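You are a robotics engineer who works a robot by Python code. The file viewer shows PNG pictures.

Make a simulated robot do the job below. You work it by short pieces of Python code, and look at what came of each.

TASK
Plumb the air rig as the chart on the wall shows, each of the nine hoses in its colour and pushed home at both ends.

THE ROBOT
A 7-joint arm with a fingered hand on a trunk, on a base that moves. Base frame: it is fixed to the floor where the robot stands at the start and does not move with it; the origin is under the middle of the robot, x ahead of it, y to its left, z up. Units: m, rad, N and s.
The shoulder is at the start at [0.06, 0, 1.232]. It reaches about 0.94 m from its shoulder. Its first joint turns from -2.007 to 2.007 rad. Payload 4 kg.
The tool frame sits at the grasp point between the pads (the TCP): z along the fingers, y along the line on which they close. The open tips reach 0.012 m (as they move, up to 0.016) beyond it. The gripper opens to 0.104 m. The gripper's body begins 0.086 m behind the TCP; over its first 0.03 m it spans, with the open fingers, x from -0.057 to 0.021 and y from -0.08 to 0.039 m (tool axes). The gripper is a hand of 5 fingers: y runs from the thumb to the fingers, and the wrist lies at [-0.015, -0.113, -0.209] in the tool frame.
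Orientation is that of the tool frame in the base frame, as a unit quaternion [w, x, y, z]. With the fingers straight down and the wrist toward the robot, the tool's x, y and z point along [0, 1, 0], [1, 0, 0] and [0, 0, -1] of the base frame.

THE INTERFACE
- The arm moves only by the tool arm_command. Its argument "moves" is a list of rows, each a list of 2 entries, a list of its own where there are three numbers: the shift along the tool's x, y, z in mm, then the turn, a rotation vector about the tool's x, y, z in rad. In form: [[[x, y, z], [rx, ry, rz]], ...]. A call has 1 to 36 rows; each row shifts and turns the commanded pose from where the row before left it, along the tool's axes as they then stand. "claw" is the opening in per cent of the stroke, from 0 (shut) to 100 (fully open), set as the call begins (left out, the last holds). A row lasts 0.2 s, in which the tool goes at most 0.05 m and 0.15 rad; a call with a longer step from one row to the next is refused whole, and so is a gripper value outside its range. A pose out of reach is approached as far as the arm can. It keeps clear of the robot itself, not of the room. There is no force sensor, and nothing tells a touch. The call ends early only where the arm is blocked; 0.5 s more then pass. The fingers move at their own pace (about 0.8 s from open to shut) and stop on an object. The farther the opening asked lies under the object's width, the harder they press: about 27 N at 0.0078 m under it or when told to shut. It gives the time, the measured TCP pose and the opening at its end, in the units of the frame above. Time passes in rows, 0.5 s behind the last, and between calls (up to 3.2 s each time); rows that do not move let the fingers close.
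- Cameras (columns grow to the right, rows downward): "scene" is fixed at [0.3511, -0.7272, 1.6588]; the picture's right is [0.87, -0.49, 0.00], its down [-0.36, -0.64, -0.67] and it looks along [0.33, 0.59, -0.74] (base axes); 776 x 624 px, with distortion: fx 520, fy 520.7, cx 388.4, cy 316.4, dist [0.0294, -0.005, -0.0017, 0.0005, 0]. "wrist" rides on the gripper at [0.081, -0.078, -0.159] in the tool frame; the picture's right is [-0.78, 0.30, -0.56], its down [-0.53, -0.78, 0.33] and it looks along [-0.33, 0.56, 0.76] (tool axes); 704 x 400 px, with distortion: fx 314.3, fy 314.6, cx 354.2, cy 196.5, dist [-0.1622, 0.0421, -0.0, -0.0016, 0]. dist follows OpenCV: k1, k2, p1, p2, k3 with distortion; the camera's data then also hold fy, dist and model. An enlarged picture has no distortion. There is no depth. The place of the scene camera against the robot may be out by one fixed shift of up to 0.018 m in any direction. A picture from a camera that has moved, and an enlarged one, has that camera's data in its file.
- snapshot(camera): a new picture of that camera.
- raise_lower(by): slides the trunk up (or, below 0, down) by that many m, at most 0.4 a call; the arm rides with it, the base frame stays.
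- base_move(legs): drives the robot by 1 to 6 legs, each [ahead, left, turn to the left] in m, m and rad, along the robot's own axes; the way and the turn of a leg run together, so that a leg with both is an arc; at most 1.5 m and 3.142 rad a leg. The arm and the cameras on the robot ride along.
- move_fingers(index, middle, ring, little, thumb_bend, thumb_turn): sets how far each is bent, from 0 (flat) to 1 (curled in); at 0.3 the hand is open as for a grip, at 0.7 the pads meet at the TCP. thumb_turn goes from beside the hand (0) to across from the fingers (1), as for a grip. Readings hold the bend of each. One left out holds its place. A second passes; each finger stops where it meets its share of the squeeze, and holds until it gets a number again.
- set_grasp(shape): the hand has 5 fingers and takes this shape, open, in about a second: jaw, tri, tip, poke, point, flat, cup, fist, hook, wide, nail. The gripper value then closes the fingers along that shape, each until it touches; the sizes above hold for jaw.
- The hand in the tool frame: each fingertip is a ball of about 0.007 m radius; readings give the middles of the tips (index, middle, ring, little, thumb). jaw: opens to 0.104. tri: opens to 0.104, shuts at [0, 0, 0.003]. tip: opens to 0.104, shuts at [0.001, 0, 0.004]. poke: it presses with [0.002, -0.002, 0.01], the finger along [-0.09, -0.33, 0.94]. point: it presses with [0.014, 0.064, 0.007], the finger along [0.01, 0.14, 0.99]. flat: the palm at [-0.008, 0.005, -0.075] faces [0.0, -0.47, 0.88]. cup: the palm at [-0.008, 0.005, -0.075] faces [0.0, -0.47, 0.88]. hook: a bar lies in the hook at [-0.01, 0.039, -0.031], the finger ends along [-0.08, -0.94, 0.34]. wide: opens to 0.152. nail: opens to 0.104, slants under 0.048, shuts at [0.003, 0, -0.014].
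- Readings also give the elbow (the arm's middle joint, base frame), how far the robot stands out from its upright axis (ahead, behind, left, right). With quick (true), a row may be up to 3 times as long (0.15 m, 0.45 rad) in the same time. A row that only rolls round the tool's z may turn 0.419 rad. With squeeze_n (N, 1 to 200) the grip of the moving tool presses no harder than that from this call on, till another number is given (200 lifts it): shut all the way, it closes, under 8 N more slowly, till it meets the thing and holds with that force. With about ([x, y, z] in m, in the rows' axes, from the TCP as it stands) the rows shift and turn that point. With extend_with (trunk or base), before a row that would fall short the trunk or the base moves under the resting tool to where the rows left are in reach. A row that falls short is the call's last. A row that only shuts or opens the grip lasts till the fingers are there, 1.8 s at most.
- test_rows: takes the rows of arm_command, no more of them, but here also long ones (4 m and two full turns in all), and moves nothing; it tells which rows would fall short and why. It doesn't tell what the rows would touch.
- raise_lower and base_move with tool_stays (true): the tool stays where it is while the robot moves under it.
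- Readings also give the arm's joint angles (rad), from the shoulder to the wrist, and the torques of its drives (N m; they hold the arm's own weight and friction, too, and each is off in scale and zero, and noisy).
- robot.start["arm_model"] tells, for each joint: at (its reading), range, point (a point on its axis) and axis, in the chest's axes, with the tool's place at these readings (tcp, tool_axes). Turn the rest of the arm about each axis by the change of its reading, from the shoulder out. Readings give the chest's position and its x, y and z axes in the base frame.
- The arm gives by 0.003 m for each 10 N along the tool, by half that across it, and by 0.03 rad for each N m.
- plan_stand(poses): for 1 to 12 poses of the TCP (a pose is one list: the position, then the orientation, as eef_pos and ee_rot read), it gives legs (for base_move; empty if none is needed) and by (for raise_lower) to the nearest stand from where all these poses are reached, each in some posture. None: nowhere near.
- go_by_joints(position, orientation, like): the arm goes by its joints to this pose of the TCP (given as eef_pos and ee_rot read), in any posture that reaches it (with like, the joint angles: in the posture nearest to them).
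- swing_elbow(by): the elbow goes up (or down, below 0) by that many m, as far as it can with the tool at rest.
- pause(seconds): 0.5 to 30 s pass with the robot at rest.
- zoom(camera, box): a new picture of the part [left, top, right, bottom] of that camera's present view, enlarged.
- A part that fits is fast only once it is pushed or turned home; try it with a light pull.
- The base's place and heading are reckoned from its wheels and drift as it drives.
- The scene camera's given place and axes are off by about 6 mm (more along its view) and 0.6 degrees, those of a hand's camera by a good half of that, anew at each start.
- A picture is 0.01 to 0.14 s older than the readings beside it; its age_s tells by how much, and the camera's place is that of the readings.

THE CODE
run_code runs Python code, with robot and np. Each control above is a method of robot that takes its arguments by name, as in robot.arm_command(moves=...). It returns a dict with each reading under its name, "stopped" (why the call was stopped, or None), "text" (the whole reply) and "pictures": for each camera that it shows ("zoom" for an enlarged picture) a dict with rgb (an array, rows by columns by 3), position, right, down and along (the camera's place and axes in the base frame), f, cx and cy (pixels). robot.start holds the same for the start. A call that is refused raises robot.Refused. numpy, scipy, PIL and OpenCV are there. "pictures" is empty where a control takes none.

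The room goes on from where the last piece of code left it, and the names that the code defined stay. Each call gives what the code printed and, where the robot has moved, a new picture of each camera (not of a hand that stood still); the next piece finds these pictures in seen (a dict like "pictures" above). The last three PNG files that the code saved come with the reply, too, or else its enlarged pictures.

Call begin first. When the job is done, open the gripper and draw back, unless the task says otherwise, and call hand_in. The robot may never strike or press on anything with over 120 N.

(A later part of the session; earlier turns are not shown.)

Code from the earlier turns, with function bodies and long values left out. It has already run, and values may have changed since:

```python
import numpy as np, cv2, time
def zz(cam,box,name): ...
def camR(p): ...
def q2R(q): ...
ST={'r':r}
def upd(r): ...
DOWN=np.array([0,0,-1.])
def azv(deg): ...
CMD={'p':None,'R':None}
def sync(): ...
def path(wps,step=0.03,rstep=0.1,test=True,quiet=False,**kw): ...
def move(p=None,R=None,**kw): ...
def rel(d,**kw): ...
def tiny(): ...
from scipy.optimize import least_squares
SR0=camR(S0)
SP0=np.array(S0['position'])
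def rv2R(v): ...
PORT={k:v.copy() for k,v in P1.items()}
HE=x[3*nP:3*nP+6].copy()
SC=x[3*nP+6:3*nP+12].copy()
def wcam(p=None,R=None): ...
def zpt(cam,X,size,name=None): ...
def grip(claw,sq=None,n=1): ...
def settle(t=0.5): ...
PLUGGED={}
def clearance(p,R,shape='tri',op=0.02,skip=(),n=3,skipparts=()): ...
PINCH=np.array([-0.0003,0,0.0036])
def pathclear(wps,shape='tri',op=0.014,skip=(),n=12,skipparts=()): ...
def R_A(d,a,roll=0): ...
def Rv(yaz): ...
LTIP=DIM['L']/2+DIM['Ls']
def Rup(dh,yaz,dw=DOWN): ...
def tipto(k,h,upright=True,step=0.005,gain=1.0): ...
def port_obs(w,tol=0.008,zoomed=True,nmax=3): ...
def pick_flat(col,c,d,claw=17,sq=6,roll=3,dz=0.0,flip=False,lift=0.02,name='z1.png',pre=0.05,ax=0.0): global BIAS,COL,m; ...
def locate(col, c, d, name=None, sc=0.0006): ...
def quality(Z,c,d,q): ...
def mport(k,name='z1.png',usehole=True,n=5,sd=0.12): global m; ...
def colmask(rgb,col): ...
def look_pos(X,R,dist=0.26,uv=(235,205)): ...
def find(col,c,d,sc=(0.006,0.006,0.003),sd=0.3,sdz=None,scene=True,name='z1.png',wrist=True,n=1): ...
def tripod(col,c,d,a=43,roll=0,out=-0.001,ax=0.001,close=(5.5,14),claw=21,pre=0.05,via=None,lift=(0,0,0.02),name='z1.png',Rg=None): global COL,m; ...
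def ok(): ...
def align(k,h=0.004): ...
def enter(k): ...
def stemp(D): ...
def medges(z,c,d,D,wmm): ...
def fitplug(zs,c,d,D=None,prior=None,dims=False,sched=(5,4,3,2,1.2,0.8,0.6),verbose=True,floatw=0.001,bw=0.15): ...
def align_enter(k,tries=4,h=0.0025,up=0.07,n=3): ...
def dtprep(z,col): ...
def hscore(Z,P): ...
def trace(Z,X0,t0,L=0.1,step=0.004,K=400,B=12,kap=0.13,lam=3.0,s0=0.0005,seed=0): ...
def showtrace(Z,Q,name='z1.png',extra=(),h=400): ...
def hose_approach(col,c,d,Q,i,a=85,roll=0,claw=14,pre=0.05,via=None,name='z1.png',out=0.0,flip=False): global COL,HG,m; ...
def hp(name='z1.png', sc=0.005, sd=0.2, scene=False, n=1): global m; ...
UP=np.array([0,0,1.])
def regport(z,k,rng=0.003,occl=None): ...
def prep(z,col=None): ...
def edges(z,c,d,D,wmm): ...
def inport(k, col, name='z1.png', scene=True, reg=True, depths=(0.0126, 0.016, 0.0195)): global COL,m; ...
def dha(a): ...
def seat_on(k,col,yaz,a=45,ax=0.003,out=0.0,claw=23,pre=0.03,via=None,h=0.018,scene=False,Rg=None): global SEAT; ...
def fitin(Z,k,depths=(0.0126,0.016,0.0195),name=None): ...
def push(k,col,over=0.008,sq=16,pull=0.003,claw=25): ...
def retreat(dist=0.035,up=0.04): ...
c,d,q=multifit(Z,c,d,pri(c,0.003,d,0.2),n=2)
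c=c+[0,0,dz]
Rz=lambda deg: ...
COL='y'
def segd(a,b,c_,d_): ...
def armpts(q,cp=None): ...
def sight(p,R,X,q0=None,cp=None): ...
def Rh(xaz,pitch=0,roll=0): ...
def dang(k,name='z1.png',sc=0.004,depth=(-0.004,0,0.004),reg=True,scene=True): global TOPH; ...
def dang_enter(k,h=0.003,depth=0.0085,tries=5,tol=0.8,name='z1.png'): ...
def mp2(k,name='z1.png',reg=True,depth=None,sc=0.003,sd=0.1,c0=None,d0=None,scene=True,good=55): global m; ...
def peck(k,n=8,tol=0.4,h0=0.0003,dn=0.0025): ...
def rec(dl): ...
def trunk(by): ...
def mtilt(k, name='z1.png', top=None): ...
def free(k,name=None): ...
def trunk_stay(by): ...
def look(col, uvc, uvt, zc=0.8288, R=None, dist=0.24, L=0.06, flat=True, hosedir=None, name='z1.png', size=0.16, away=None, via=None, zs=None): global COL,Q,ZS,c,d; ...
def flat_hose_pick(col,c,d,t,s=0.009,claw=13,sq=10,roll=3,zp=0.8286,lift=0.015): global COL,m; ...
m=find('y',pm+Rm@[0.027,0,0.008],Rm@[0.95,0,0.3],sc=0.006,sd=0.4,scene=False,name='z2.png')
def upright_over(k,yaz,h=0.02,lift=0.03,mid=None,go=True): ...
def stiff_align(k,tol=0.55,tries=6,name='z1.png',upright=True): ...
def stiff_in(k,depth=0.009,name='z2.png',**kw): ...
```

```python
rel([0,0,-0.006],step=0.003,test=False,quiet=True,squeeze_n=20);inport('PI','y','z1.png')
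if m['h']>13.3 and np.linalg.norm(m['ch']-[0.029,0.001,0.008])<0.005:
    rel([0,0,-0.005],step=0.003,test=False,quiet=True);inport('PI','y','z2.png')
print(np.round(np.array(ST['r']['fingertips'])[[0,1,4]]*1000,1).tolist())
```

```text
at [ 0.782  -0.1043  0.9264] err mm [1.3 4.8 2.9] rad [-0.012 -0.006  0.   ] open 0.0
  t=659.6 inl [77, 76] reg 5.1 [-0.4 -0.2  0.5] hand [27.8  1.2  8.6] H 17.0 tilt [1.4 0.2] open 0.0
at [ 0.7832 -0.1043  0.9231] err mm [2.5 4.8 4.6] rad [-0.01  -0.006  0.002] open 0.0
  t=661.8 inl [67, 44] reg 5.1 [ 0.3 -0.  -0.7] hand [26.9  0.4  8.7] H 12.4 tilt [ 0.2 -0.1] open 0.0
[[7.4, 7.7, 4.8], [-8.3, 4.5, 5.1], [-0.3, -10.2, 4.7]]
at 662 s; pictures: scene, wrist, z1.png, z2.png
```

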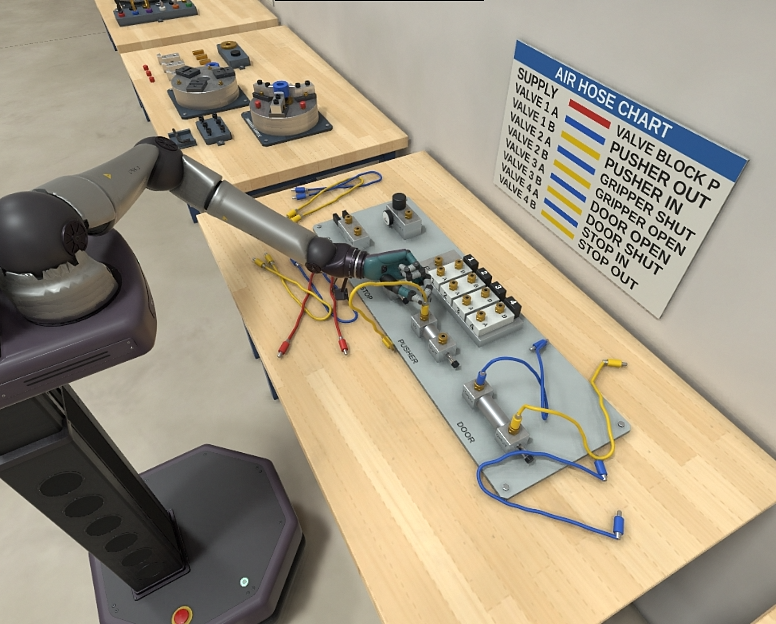

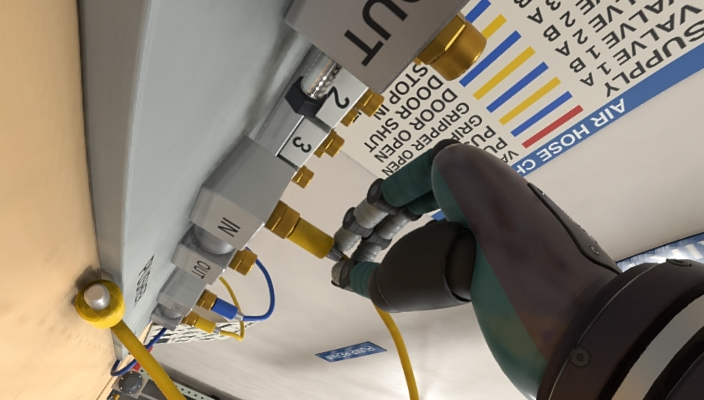

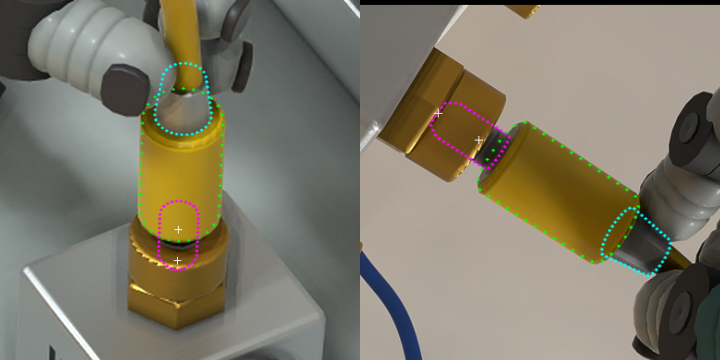

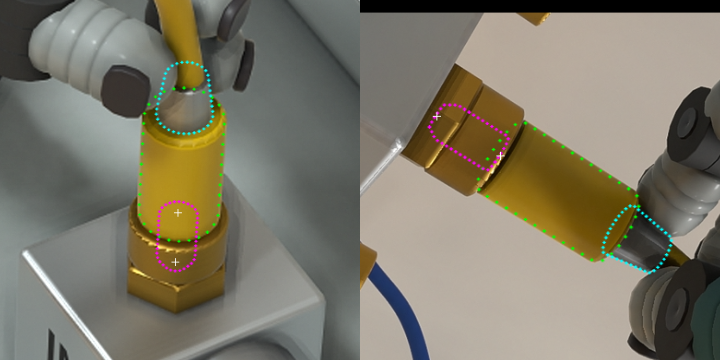

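```python
def pull_release(k,col,up=0.010,back=0.035,claw=22,rise=0.05):
    p0=CMD['p'].copy()
    move(p0+UP*up,None,step=0.004,test=False,quiet=True);inport(k,col,'z3.png',depths=(0.0126,0.016));h=m['h']
    move(p0+UP*(up-0.003),None,test=False,quiet=True);grip(claw)
    bz=CMD['R'][:,2].copy()
    if bz[2]>0: bz[2]=0
    path([(CMD['p']-bz*back,None,0.012),(CMD['p']-bz*back+UP*rise,None,0.02)],test=False,quiet=True)
    if h<13.3: PLUGGED[k]=col
    print('H under pull',round(h,1),PLUGGED)
pull_release('PI','y')
```

```text
at [ 0.7817 -0.1058  0.9255] err mm [ 1.   3.3 -3. ] rad [-0.    -0.001 -0.   ] open 0.0
  t=663.1 inl [80, 70] reg 5.0 [-0.1 -0.1 -0.2] hand [30.7  1.5  9.5] H 12.7 tilt [ 1.3 -0.2] open 0.0
at [ 0.7766 -0.0687  0.9763] err mm [ 0.5  5.7 -1. ] rad [-0.002  0.002 -0.001] open 0.0219
H under pull 12.7 {'DO': 'b', 'DS': 'y', 'PI': 'y'}
at 667 s; pictures: scene, wrist, z3.png
```

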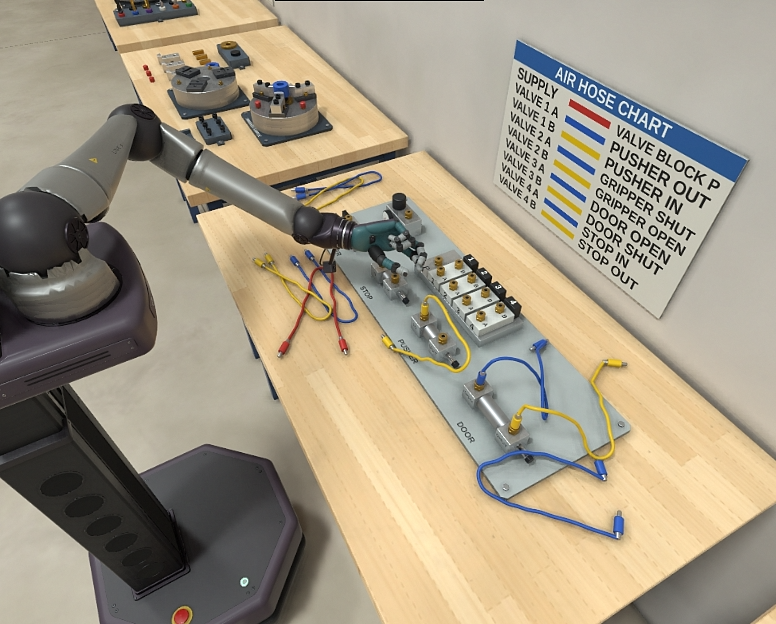

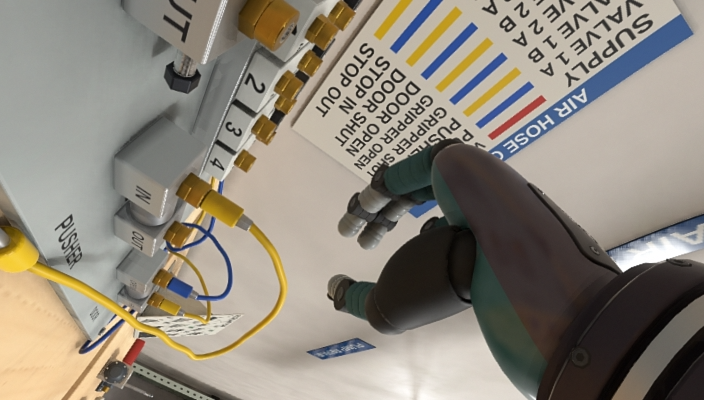

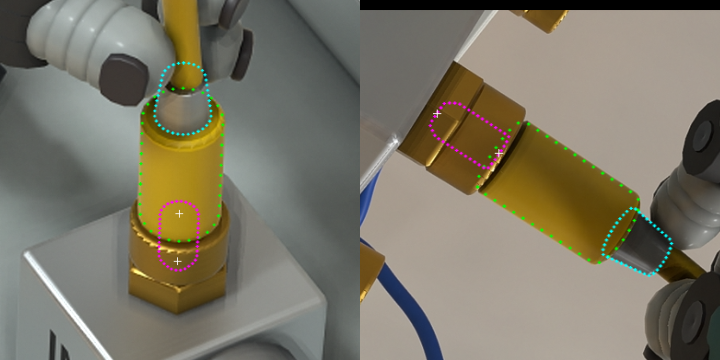

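```python
TF=dict(psi=0.0,t=np.zeros(3))
def TR(): return rv2R(UP*TF['psi'])
def pose(r=None):
    r=r or ST['r'];return TR()@np.array(r['eef_pos'])+TF['t'],TR()@q2R(r['ee_rot'])
def chest(r=None):
    r=r or ST['r'];return TR()@np.array(r['chest position'])+TF['t'],TR()@np.array(r['chest axes']).T
def fix(p):
    if p.get('fixed'): return p
    q=dict(p);R=camR(p);pos=np.array(p['position'],float)
    if np.linalg.norm(pos-SP0)<0.03 and np.abs(R-SR0).max()<0.05: q['position']=SP0+SC[:3];R=SR0@rv2R(SC[3:]);q['cam']='scene'
    else: q['position']=TR()@(pos+R@HE[:3])+TF['t'];R=TR()@R@rv2R(HE[3:]);q['cam']='wrist'
    q['right'],q['down'],q['along']=R.T;q['fixed']=True
    return q
def register(views,apply=True):
    W=[]
    for p,R in views:
        path([(np.array(p),R)],step=0.04,rstep=0.14,quiet=True);settle()
        w=wcam();o=port_obs(w,tol=0.012);W.append((w,o))
    ctr=np.array([0.85,-0.05,0.88]);n=len(W)
    def res(x):
        Rr=rv2R(UP*x[2]);out=[]
        for i,(w,o) in enumerate(W):
            dx=x[3+6*i:9+6*i];p=Rr@(w['position']-ctr)+ctr+[x[0],x[1],0]+dx[:3];Rn=rv2R(dx[3:])@Rr@camR(w)
            for k,nn in o.items():
                Xc=(PORT[k]-p)@Rn;out+=list((Xc[:2]/Xc[2]-nn)/0.0004)
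            out+=list(dx[:3]/0.0005)+list(dx[3:]/0.0015)
        return np.r_[out,x[:2]/0.01,x[2]/0.01]
    s=least_squares(res,np.zeros(3+6*n),x_scale=0.001,loss='soft_l1');x=s.x
    print('obs',[len(o) for _,o in W],'shift mm',np.round(x[:2]*1000,1),'yaw mrad %.1f'%(x[2]*1000),'max res %.1f'%np.abs(s.fun).max())
    if apply:
        Rr=rv2R(UP*x[2]);TF['psi']+=x[2];TF['t']=Rr@(TF['t']-ctr)+ctr+[x[0],x[1],0];sync()
    tiny()
def drive(dx,dy):
    r=upd(robot.base_move(legs=[[float(dx),float(dy),0.0]]));sync();print(r['robot x, y, heading'],r['stopped']);return r
path([(np.array([0.72,-0.05,1.06]),CMD['R']),(np.array([0.70,-0.05,1.06]),Rv(0))],rstep=0.14,quiet=True)
VIEWS=[((0.74,-0.10,1.03),Rv(0)),((0.77,-0.04,1.03),Rv(-20))]
register(VIEWS,apply=False)
drive(0.07,-0.12)
register(VIEWS)
```

```text
at [ 0.7015 -0.0457  1.0598] err mm [ 1.5  4.3 -0.2] rad [-0.004  0.001  0.003] open 0.0219
at [ 0.7402 -0.0957  1.0315] err mm [0.2 4.3 1.5] rad [-0.006  0.003  0.003] open 0.0219
at [ 0.7725 -0.0347  1.0296] err mm [ 2.5  5.3 -0.4] rad [-0.004  0.002  0.004] open 0.0219
obs [9, 9] shift mm [0.6 0.4] yaw mrad -0.3 max res 0.8
[0.2253, -0.1199, 0.005] None
obs [9, 9] shift mm [ 0.4 -0.7] yaw mrad -2.0 max res 1.3
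at 680 s; pictures: scene, wrist, none.png
```

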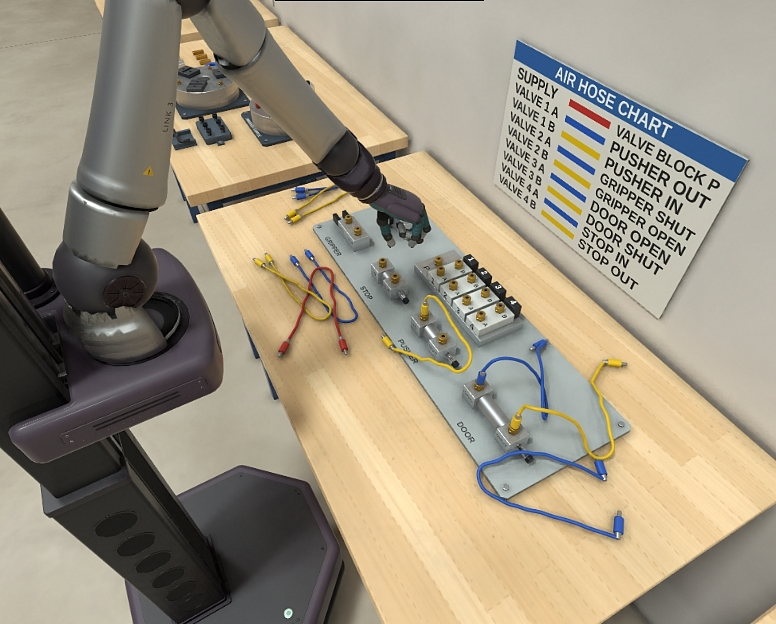

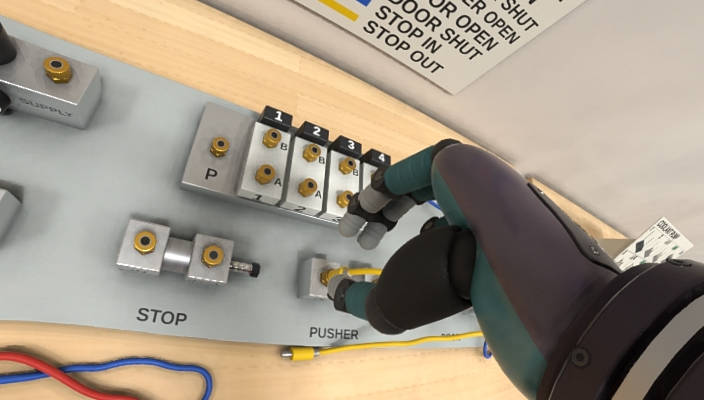

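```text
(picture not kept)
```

```python
look('b',(619,523),(619,511),via=[(np.array([0.72,-0.45,1.03]),Rv(-20))],hosedir=azv(135))
```

```text
clear [(87.6, 'itip', 'PIhose', 0.17), (54.0, 'ttip', 'table', 1.0)]
c [ 0.8294 -0.6185  0.8286] az 40 pitch -1 inl [86, 112] hose az -50 z [5.6 5.9 5.7 5.6 5.5 5.6 5.5 5.5] score [0.8 1.  1.  1.  1.  1.  1.  0.2]
at 685 s; pictures: scene, wrist, z1.png
```

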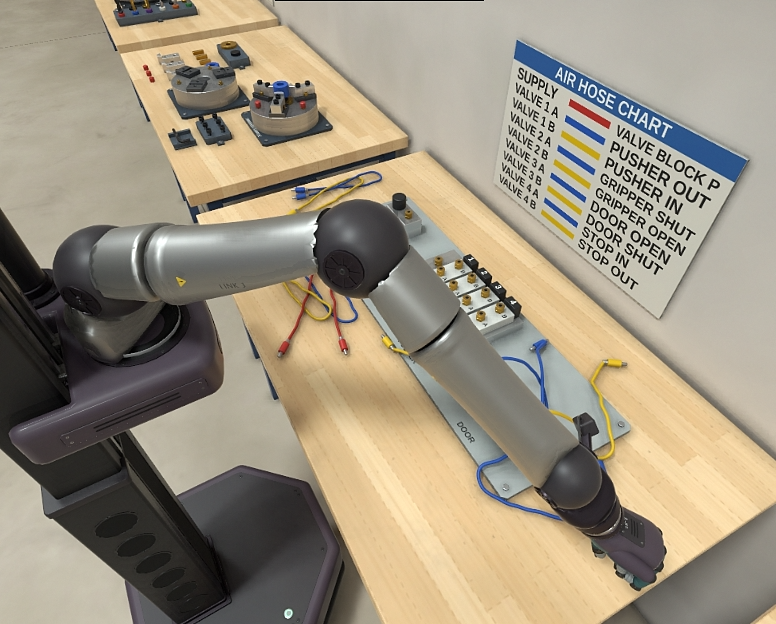

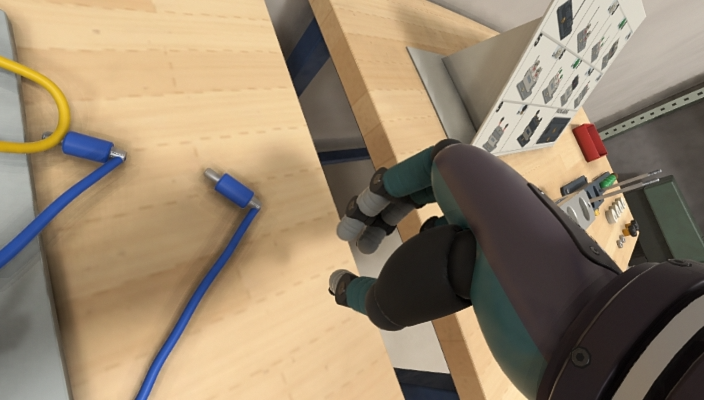

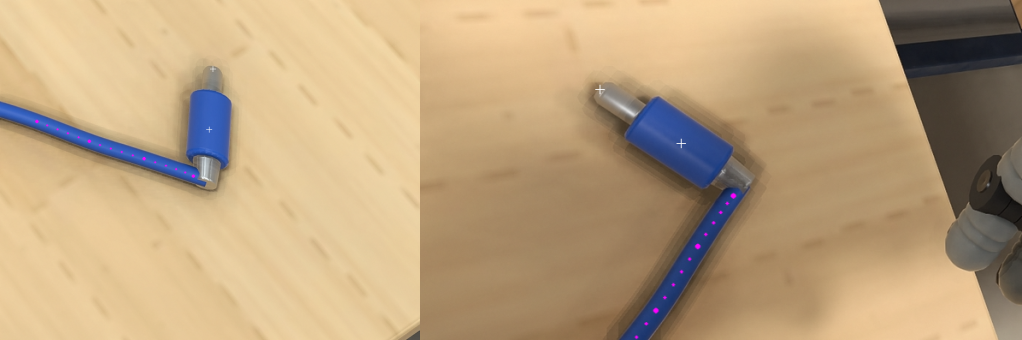

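```python
pick_flat('b',c,d,lift=0.03);zpt('wrist',pose()[0],0.25,'z2.png');
```

```text
clear [(48.4, 'itip', 'table', 1.0), (16.4, 'itip', 'table', 1.0), (-1.6, 'itip', 'table', 1.0)]
  t=687.2 score 1.71 inl [90, 91] c [ 0.8296 -0.6185  0.8284] az 40 pitch -0 | hand [-0.2  0.  23.2] a=90.5 dy=-0.00
at [ 0.8302 -0.619   0.833 ] err mm [ 1.2 -1.2  1.8] rad [-0.006  0.005 -0.001] open 0.0159
  t=691.5 score 1.54 inl [42, 79] c [ 0.8287 -0.6186  0.8554] az 37 pitch 1 | hand [-0.7  0.4  5.8] a=91.9 dy=0.05
at 692 s; pictures: scene, wrist, z1.png, z2.png
```

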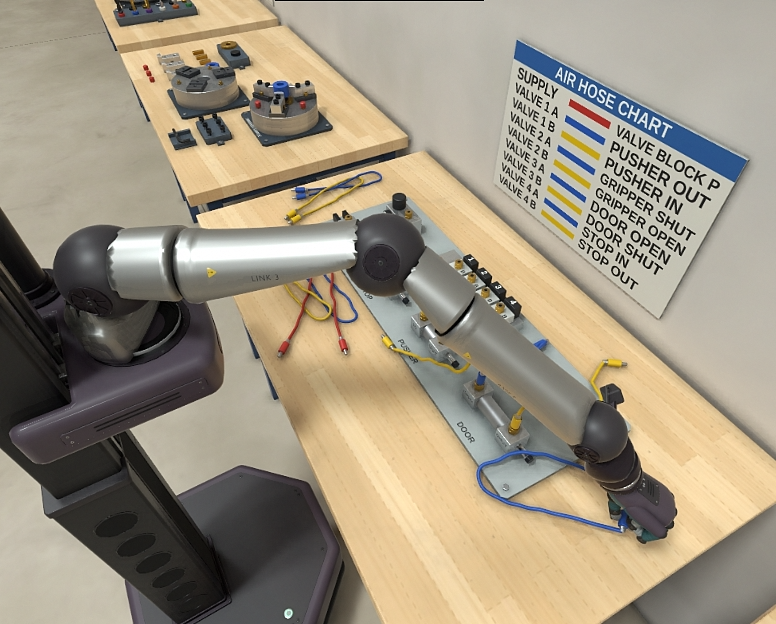

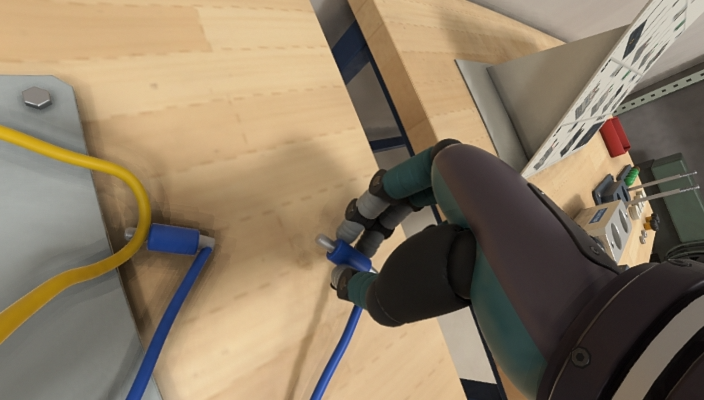

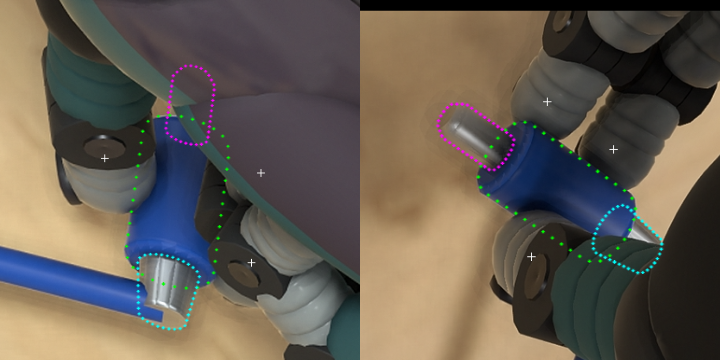

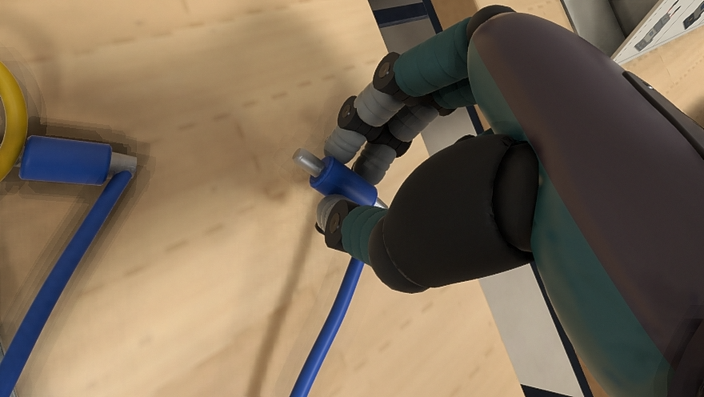

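```python
path([(np.array([0.80,-0.60,0.95]),None,0.015),(np.array([0.64,-0.56,0.96]),Rh(60,0,3),0.02)],quiet=True);settle()
pm,Rm=pose();zpt('scene',pm+DOWN*0.02,0.2,'z1.png');m=find('b',pm+Rm@m['ch'],Rm@m['dh'],sc=0.002,sd=0.06,scene=False,name=None)
```

```text
t=695.7 score 0.85 inl [79] c [ 0.6413 -0.5598  0.9543] az 58 pitch 2 | hand [-0.6  0.3  5.8] a=91.7 dy=0.03
at 696 s; pictures: scene, wrist, z1.png
```

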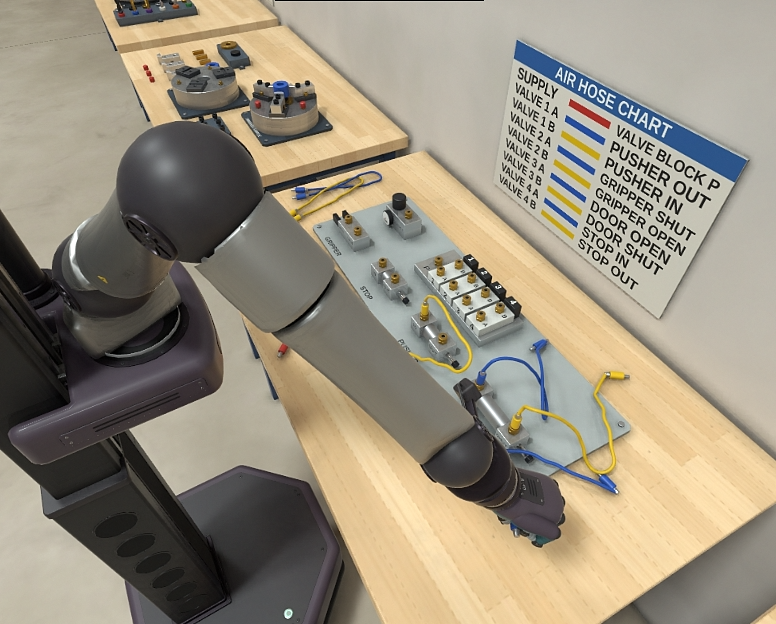

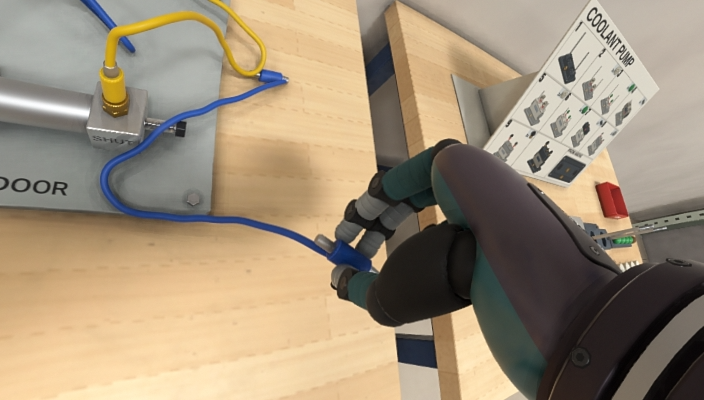

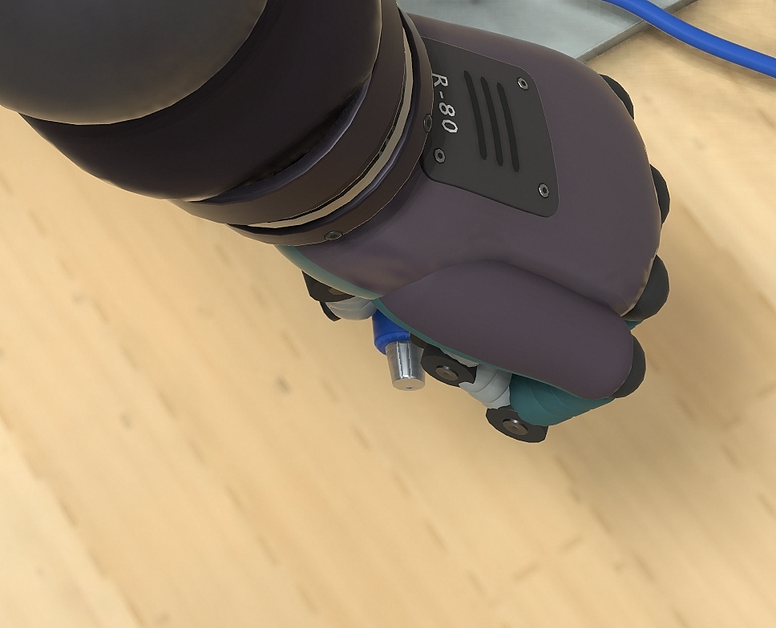

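```python
path([(np.array([0.64,-0.54,1.08]),None,0.02),(np.array([0.60,-0.45,1.13]),Rh(90,0,3),0.02)],quiet=True);settle()
pm,Rm=pose();m=find('b',pm+Rm@m['ch'],Rm@m['dh'],sc=0.002,sd=0.06,scene=False,name=None);tiny()
```

```text
at [ 0.6003 -0.4478  1.1337] err mm [0.3 2.2 3.7] rad [-0.003  0.001 -0.008] open 0.0081
  t=699.5 score 0.89 inl [94] c [ 0.6002 -0.449   1.1254] az 89 pitch 1 | hand [-1.3  0.2  6.5] a=91.3 dy=0.01
at 700 s; pictures: scene, wrist, none.png
```

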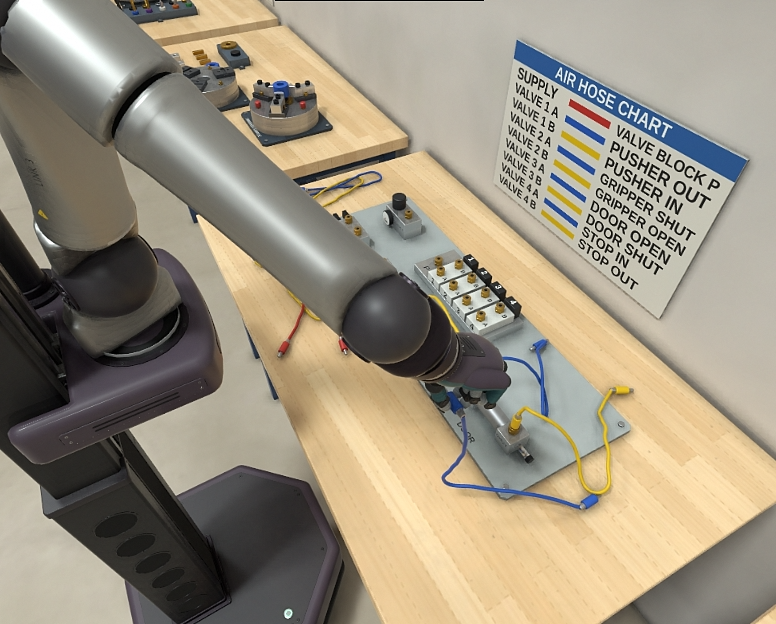

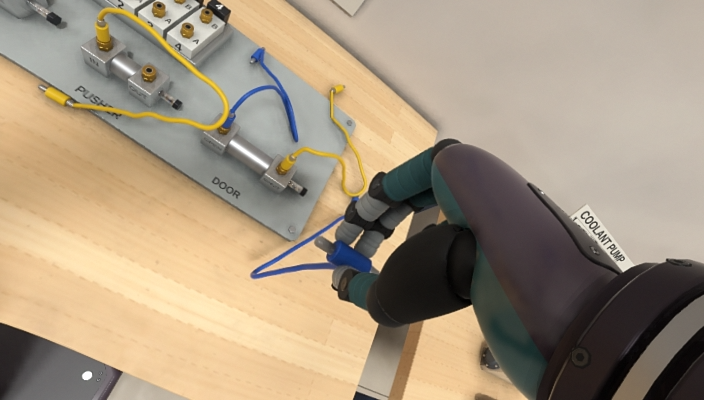

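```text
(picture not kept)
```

```python
R=Rh(-45,0,3)
wps=[(np.array([0.66,-0.52,1.0]),Rh(20,0,3),0.025),(np.array([0.74,-0.60,0.87]),R,0.02),(np.array([0.755,-0.615,0.845]),R,0.01),(np.array([0.755,-0.615,0.836]),R,0.005)]
path(wps,rstep=0.14);zpt('wrist',pose()[0],0.25,'z1.png');
```

```text
at [ 0.7554 -0.6149  0.8367] err mm [0.4 0.1 0.7] rad [-0.003 -0.001 -0.005] open 0.0108
at 708 s; pictures: scene, wrist, z1.png
```

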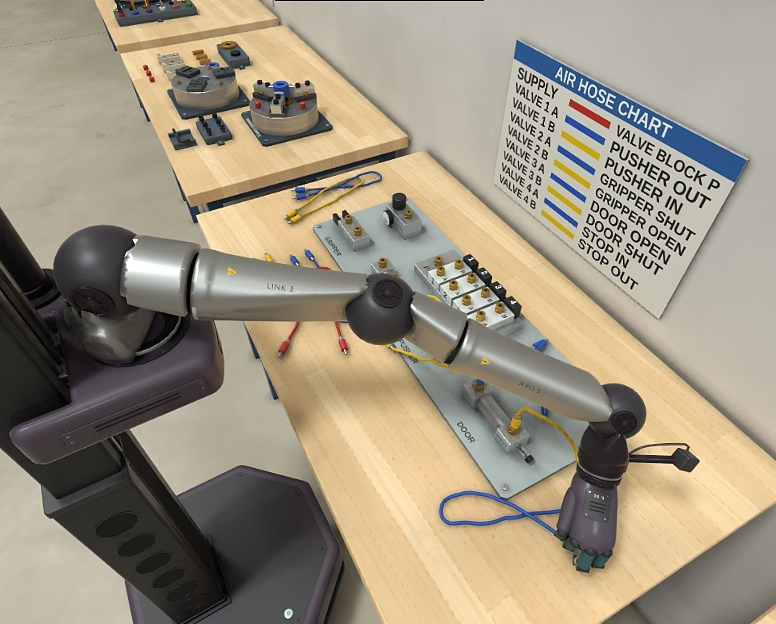

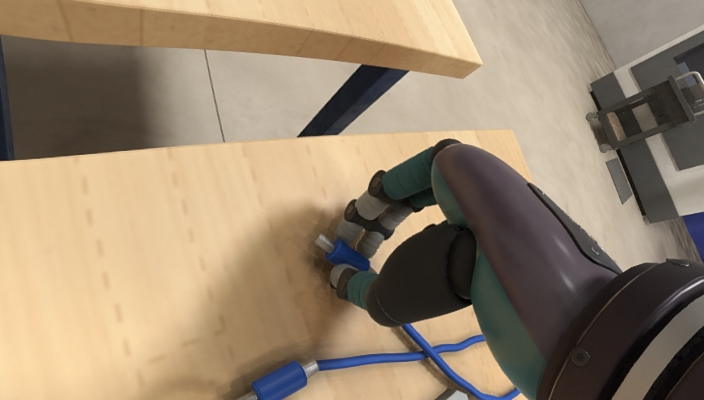

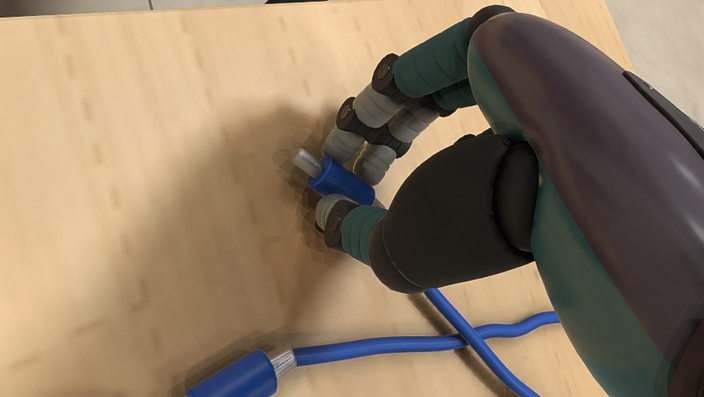

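```python
rel([0,0,-0.002],test=False,quiet=True);grip(18);rel([0,0,0.03],step=0.01,test=False,quiet=True)
path([(np.array([0.70,-0.40,1.05]),Rh(0,0,0))],rstep=0.14,step=0.04,quiet=True);settle()
zz('scene',[420,420,680,620],'z1.png');
```

```text
at 715 s; pictures: scene, wrist, z1.png
```

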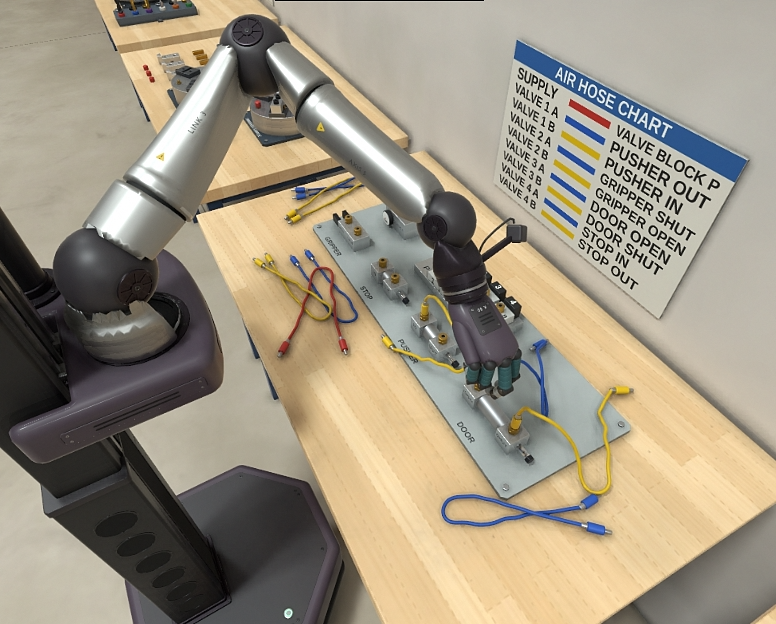

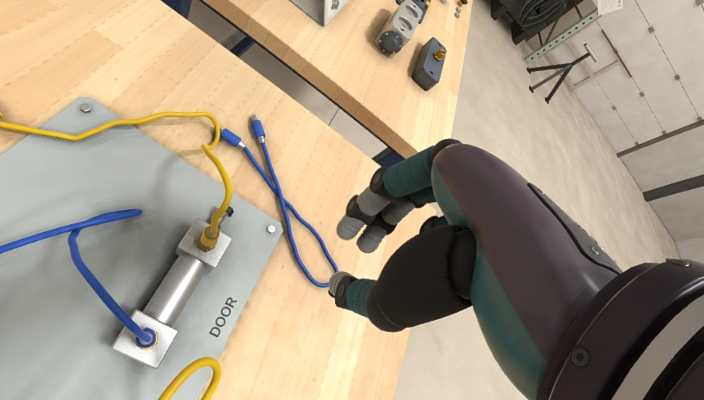

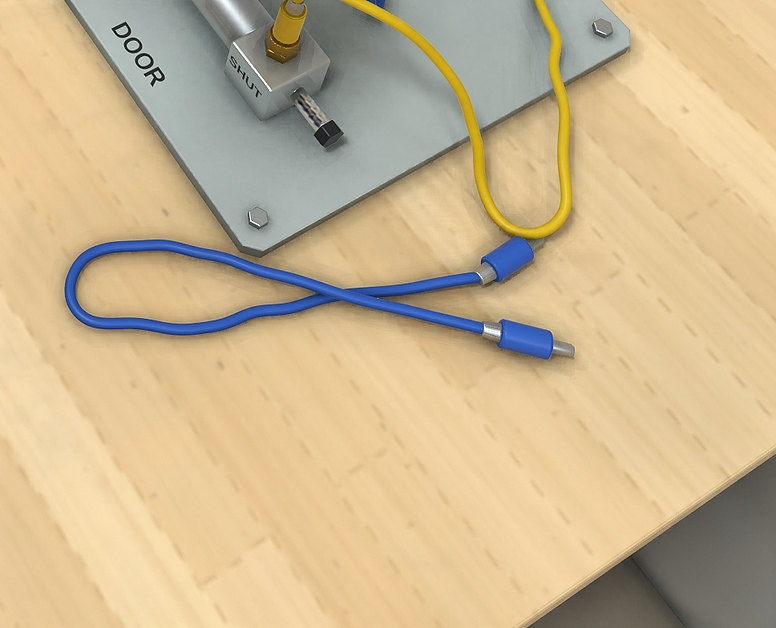

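```python
def jpick(col,c,d,t=None,s=0.009,a=90,claw=13,sq=10,roll=None,zsurf=0.822,press=0.0008,lift=0.02,via=None,name='z1.png'):
    # pinch at the junction of ferrule and hose, straight off a flat surface
    global m,COL
    COL=col;t=d if t is None else t;t=np.array([t[0],t[1],0.]);t/=np.linalg.norm(t);X=c-d*0.0222-t*s
    if roll is None: roll=max(0,3-(90-a)*0.4)
    Rg=R_A(t,a,roll);tg=PINCH+[0,0.0007,0]
    low=min((Rg@np.array(p_))[2]-r_ for p_,r_ in (((0.009,0.009,0.004),0.007),((-0.0085,0.007,0.004),0.007),((0.001,-0.011,0.003),0.0087)))
    pg=X-Rg@tg;pg[2]=zsurf-low-press;X=pg+Rg@tg
    wps=(via or [])+[(pg+UP*0.04,Rg),(pg+UP*0.012,Rg,0.012)];print(' clear',pathclear(wps+[(pg,Rg)],op=0.014))
    path(wps,claw=claw,rstep=0.14,quiet=True);settle()
    m=locate(col,c,d);e=X-(m['pt']+m['Rt']@tg);e[2]=0.5*e[2]+0.5*(X-(pose()[0]+pose()[1]@tg))[2]
    if np.linalg.norm(m['shift'])>0.004: raise RuntimeError('plug moved?')
    rel(e,step=0.005,test=False,quiet=True)
    grip(0,sq=sq);z0=pose()[0][2]
    rel(UP*lift,step=0.005,test=False,quiet=True);settle()
    pm,Rm=pose();m=find(col,pm+Rm@(Rg.T@(c-pg)+[0,0,0.003]),Rm@Rg.T@d,sc=0.003,sd=0.15,scene=False,name=name)
    print('  z at grip %.4f (aim %.4f)'%(z0,pg[2]),'top',np.round((m['ch']-m['dh']*0.0222)*1000,1),np.round(np.array(ST['r']['fingertips'])[[0,1,4]]*1000,1).tolist())
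look('b',(596,528.5),(612,533),name='z2.png')
jpick('b',c,d,a=80)
```

```text
clear [(41.2, 'ttip', 'doorrod', 1.0)]
c [ 0.7943 -0.6038  0.8284] az -44 pitch -1 inl [104, 107] hose az -45 z [7.2 7.2 7.  6.6 6.3 6.2 6.5 7. ] score [0.9 0.9 0.9 1.  1.  1.  1.  1. ]
 clear [(39.1, 'mtip', 'table', 1.0), (11.1, 'mtip', 'table', 1.0), (-0.9, 'mtip', 'table', 1.0)]
  t=719.4 locate score 1.00 inl [102] shift [ 0.7  1.1 -1.9] hand [27.3 -1.1 23.2] a=77.8 dy=-0.00
  t=723.5 score 0.99 inl [90] c [ 0.795  -0.6043  0.8426] az -49 pitch -1 | hand [31.2  2.2 13.7] a=79.1 dy=0.07
  z at grip 0.8355 (aim 0.8336) top [9.4 0.7 9.5] [[8.7, 6.1, 4.1], [-8.3, 7.1, 5.3], [1.1, -7.4, 4.9]]
at 724 s; pictures: scene, wrist, z2.png, z1.png
```

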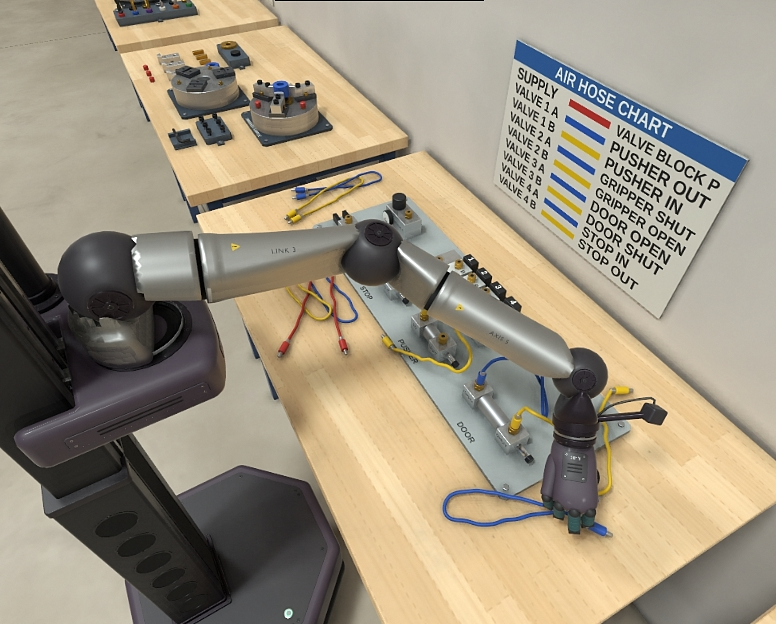

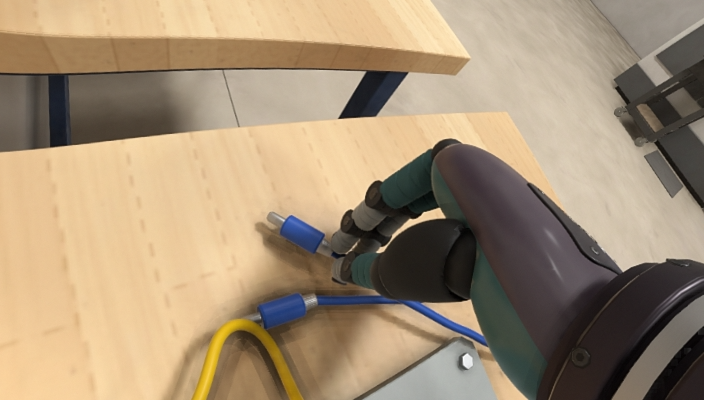

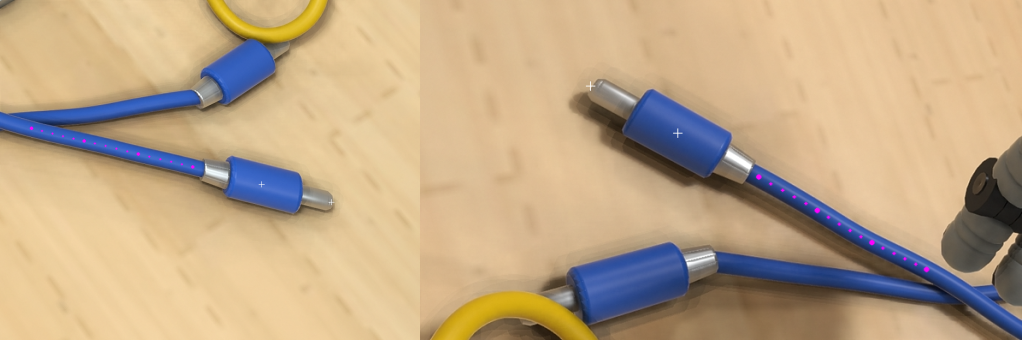

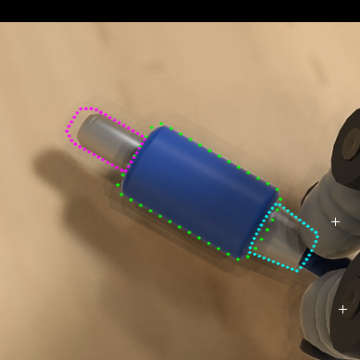

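```python
for yaz in (30,45,60,70,80): print(yaz,end='');upright_over('PO',yaz,go=False)
zz('scene',[370,270,520,400],'z1.png');
```

```text
30 entry clear [(7.1, 'imcp', 'PIhose'), (8.2, 'ipip', 'PIhose'), (11.2, 'ipip', 'PIplug')] sight (31, 'ttip', 0.51)
 clear [(-11.0, 'tdip', 'DSplug', 0.33), (19.3, 'ipip', 'PIhose', 1.0)]
45 entry clear [(2.2, 'ipip', 'PIhose'), (7.5, 'ipip', 'PIplug'), (8.5, 'mpip', 'PIhose')] sight (30, 'ttip', 0.12)
 clear [(-7.6, 'tdip', 'DShose', 0.42), (16.1, 'ipip', 'PIhose', 1.0)]
60 entry clear [(10.2, 'ipip', 'PIhose'), (12.7, 'ipip', 'PIplug'), (12.9, 'mpip', 'PIhose')] sight (28, 'tdip', 0.25)
 clear [(-7.9, 'tdip', 'DShose', 0.42), (20.8, 'ipip', 'PIhose', 1.0)]
70 entry clear [(19.0, 'ipip', 'PIhose'), (20.0, 'ipip', 'PIplug'), (20.1, 'mpip', 'PIhose')] sight (23, 'tdip', 0.49)
 clear [(-7.6, 'tdip', 'DShose', 0.42), (27.4, 'ipip', 'PIhose', 1.0)]
80 entry clear [(28.6, 'ipip', 'PIplug'), (28.6, 'ipip', 'PIhose'), (28.8, 'mpip', 'PIhose')] sight (19, 'tdip', 0.58)
 clear [(-7.0, 'itip', 'DSplug', 0.42), (35.4, 'ipip', 'PIhose', 1.0)]
at 724 s; pictures: z1.png
```

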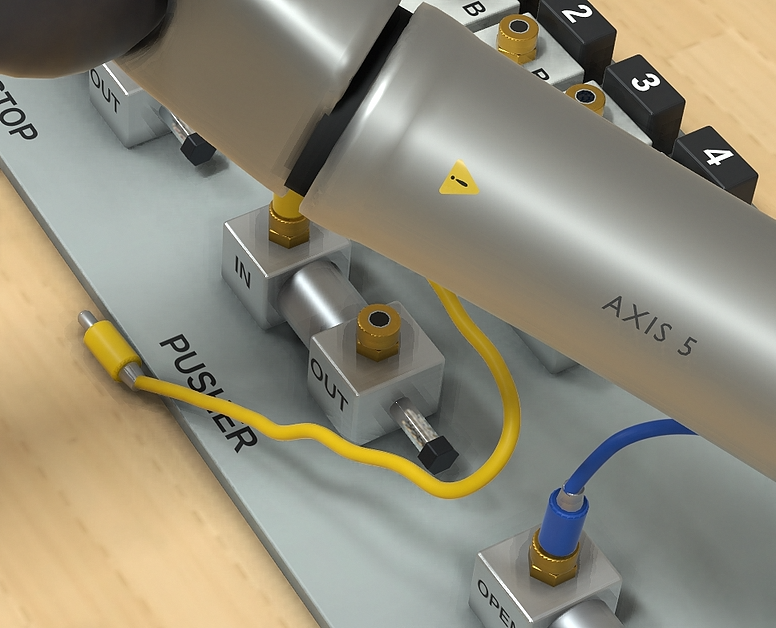

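```python
def chk(name=None,sc=0.003,sd=0.15,scene=False):
    global m
    pm,Rm=pose();m=find(COL,pm+Rm@m['ch'],Rm@m['dh'],sc=sc,sd=sd,scene=scene,name=name)
    print('    top',np.round((m['ch']-m['dh']*0.0222)*1000,1),np.round(np.array(ST['r']['fingertips'])[[0,1,4]]*1000,1).tolist())
    if m['q'][-1]<25: raise RuntimeError('plug not seen')
path([(CMD['p']+[-0.02,0.02,0.06],None,0.012)],quiet=True);chk()
path([(np.array([0.68,-0.54,0.96]),Rh(20,10,0),0.02),(np.array([0.62,-0.40,1.0]),Rh(100,20,0),0.02)],rstep=0.12,quiet=True);settle();chk('z1.png')
```

```text
t=725.2 score 1.00 inl [95] c [ 0.773  -0.5852  0.9009] az -48 pitch -2 | hand [30.3  3.1 16.4] a=78.3 dy=0.05
    top [ 8.6  1.9 11.9] [[8.7, 6.1, 4.1], [-8.3, 7.1, 5.3], [1.1, -7.4, 4.9]]
  t=730.8 score -0.00 inl [0] c [ 0.621  -0.3783  0.9734] az 94 pitch -31 | hand [28.5  3.1 16.4] a=78.5 dy=0.08
    top [ 6.8  1.2 12. ] [[7.8, 2.3, 3.6], [-8.5, 6.5, 7.4], [1.7, -3.9, 3.6]]
Traceback (most recent call last):
  File "code165", line 7, in <module>
    path([(np.array([0.68,-0.54,0.96]),Rh(20,10,0),0.02),(np.array([0.62,-0.40,1.0]),Rh(100,20,0),0.02)],rstep=0.12,quiet=True);settle();chk('z1.png')
                                                                                                                                         ~~~^^^^^^^^^^
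  File "code165", line 5, in chk
    if m['q'][-1]<25: raise RuntimeError('plug not seen')
                      ^^^^^^^^^^^^^^^^^^^^^^^^^^^^^^^^^^^
RuntimeError: plug not seen
at 731 s; pictures: scene, wrist, z1.png
```

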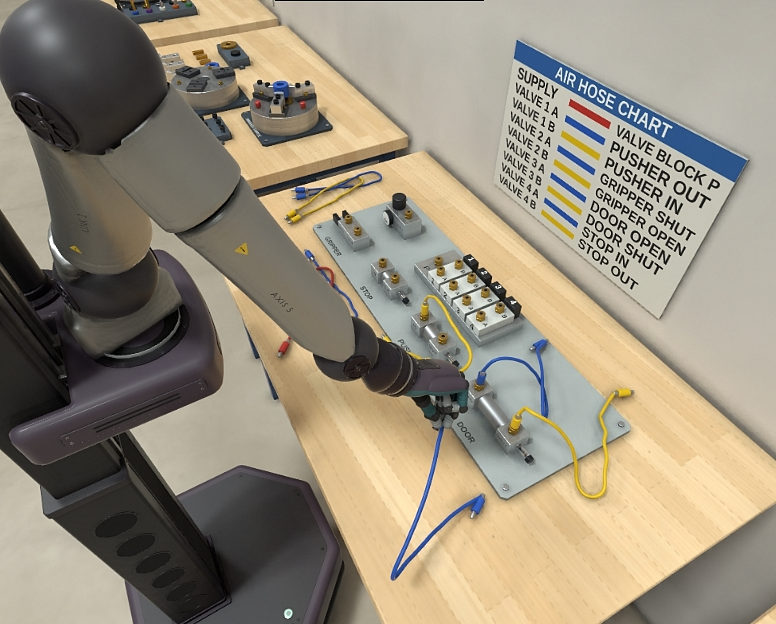

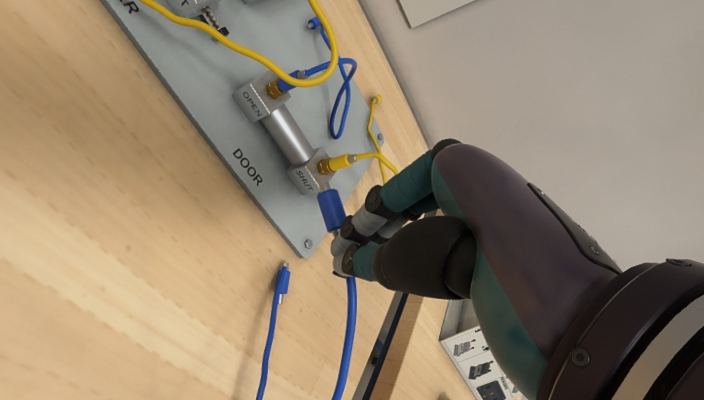

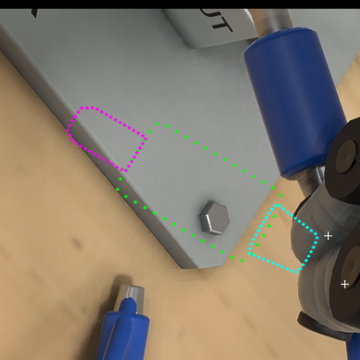

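```python
path([(np.array([0.61,-0.36,0.88]),Rh(90,8,0),0.025),(np.array([0.61,-0.35,0.846]),Rh(90,5,0),0.012)],rstep=0.12,quiet=True)
zpt('wrist',pose()[0],0.25,'z1.png');grip(18);path([(np.array([0.66,-0.22,1.02]),Rv(0))],step=0.03,quiet=True)
```

```text
at 736 s; pictures: scene, wrist, z1.png
```

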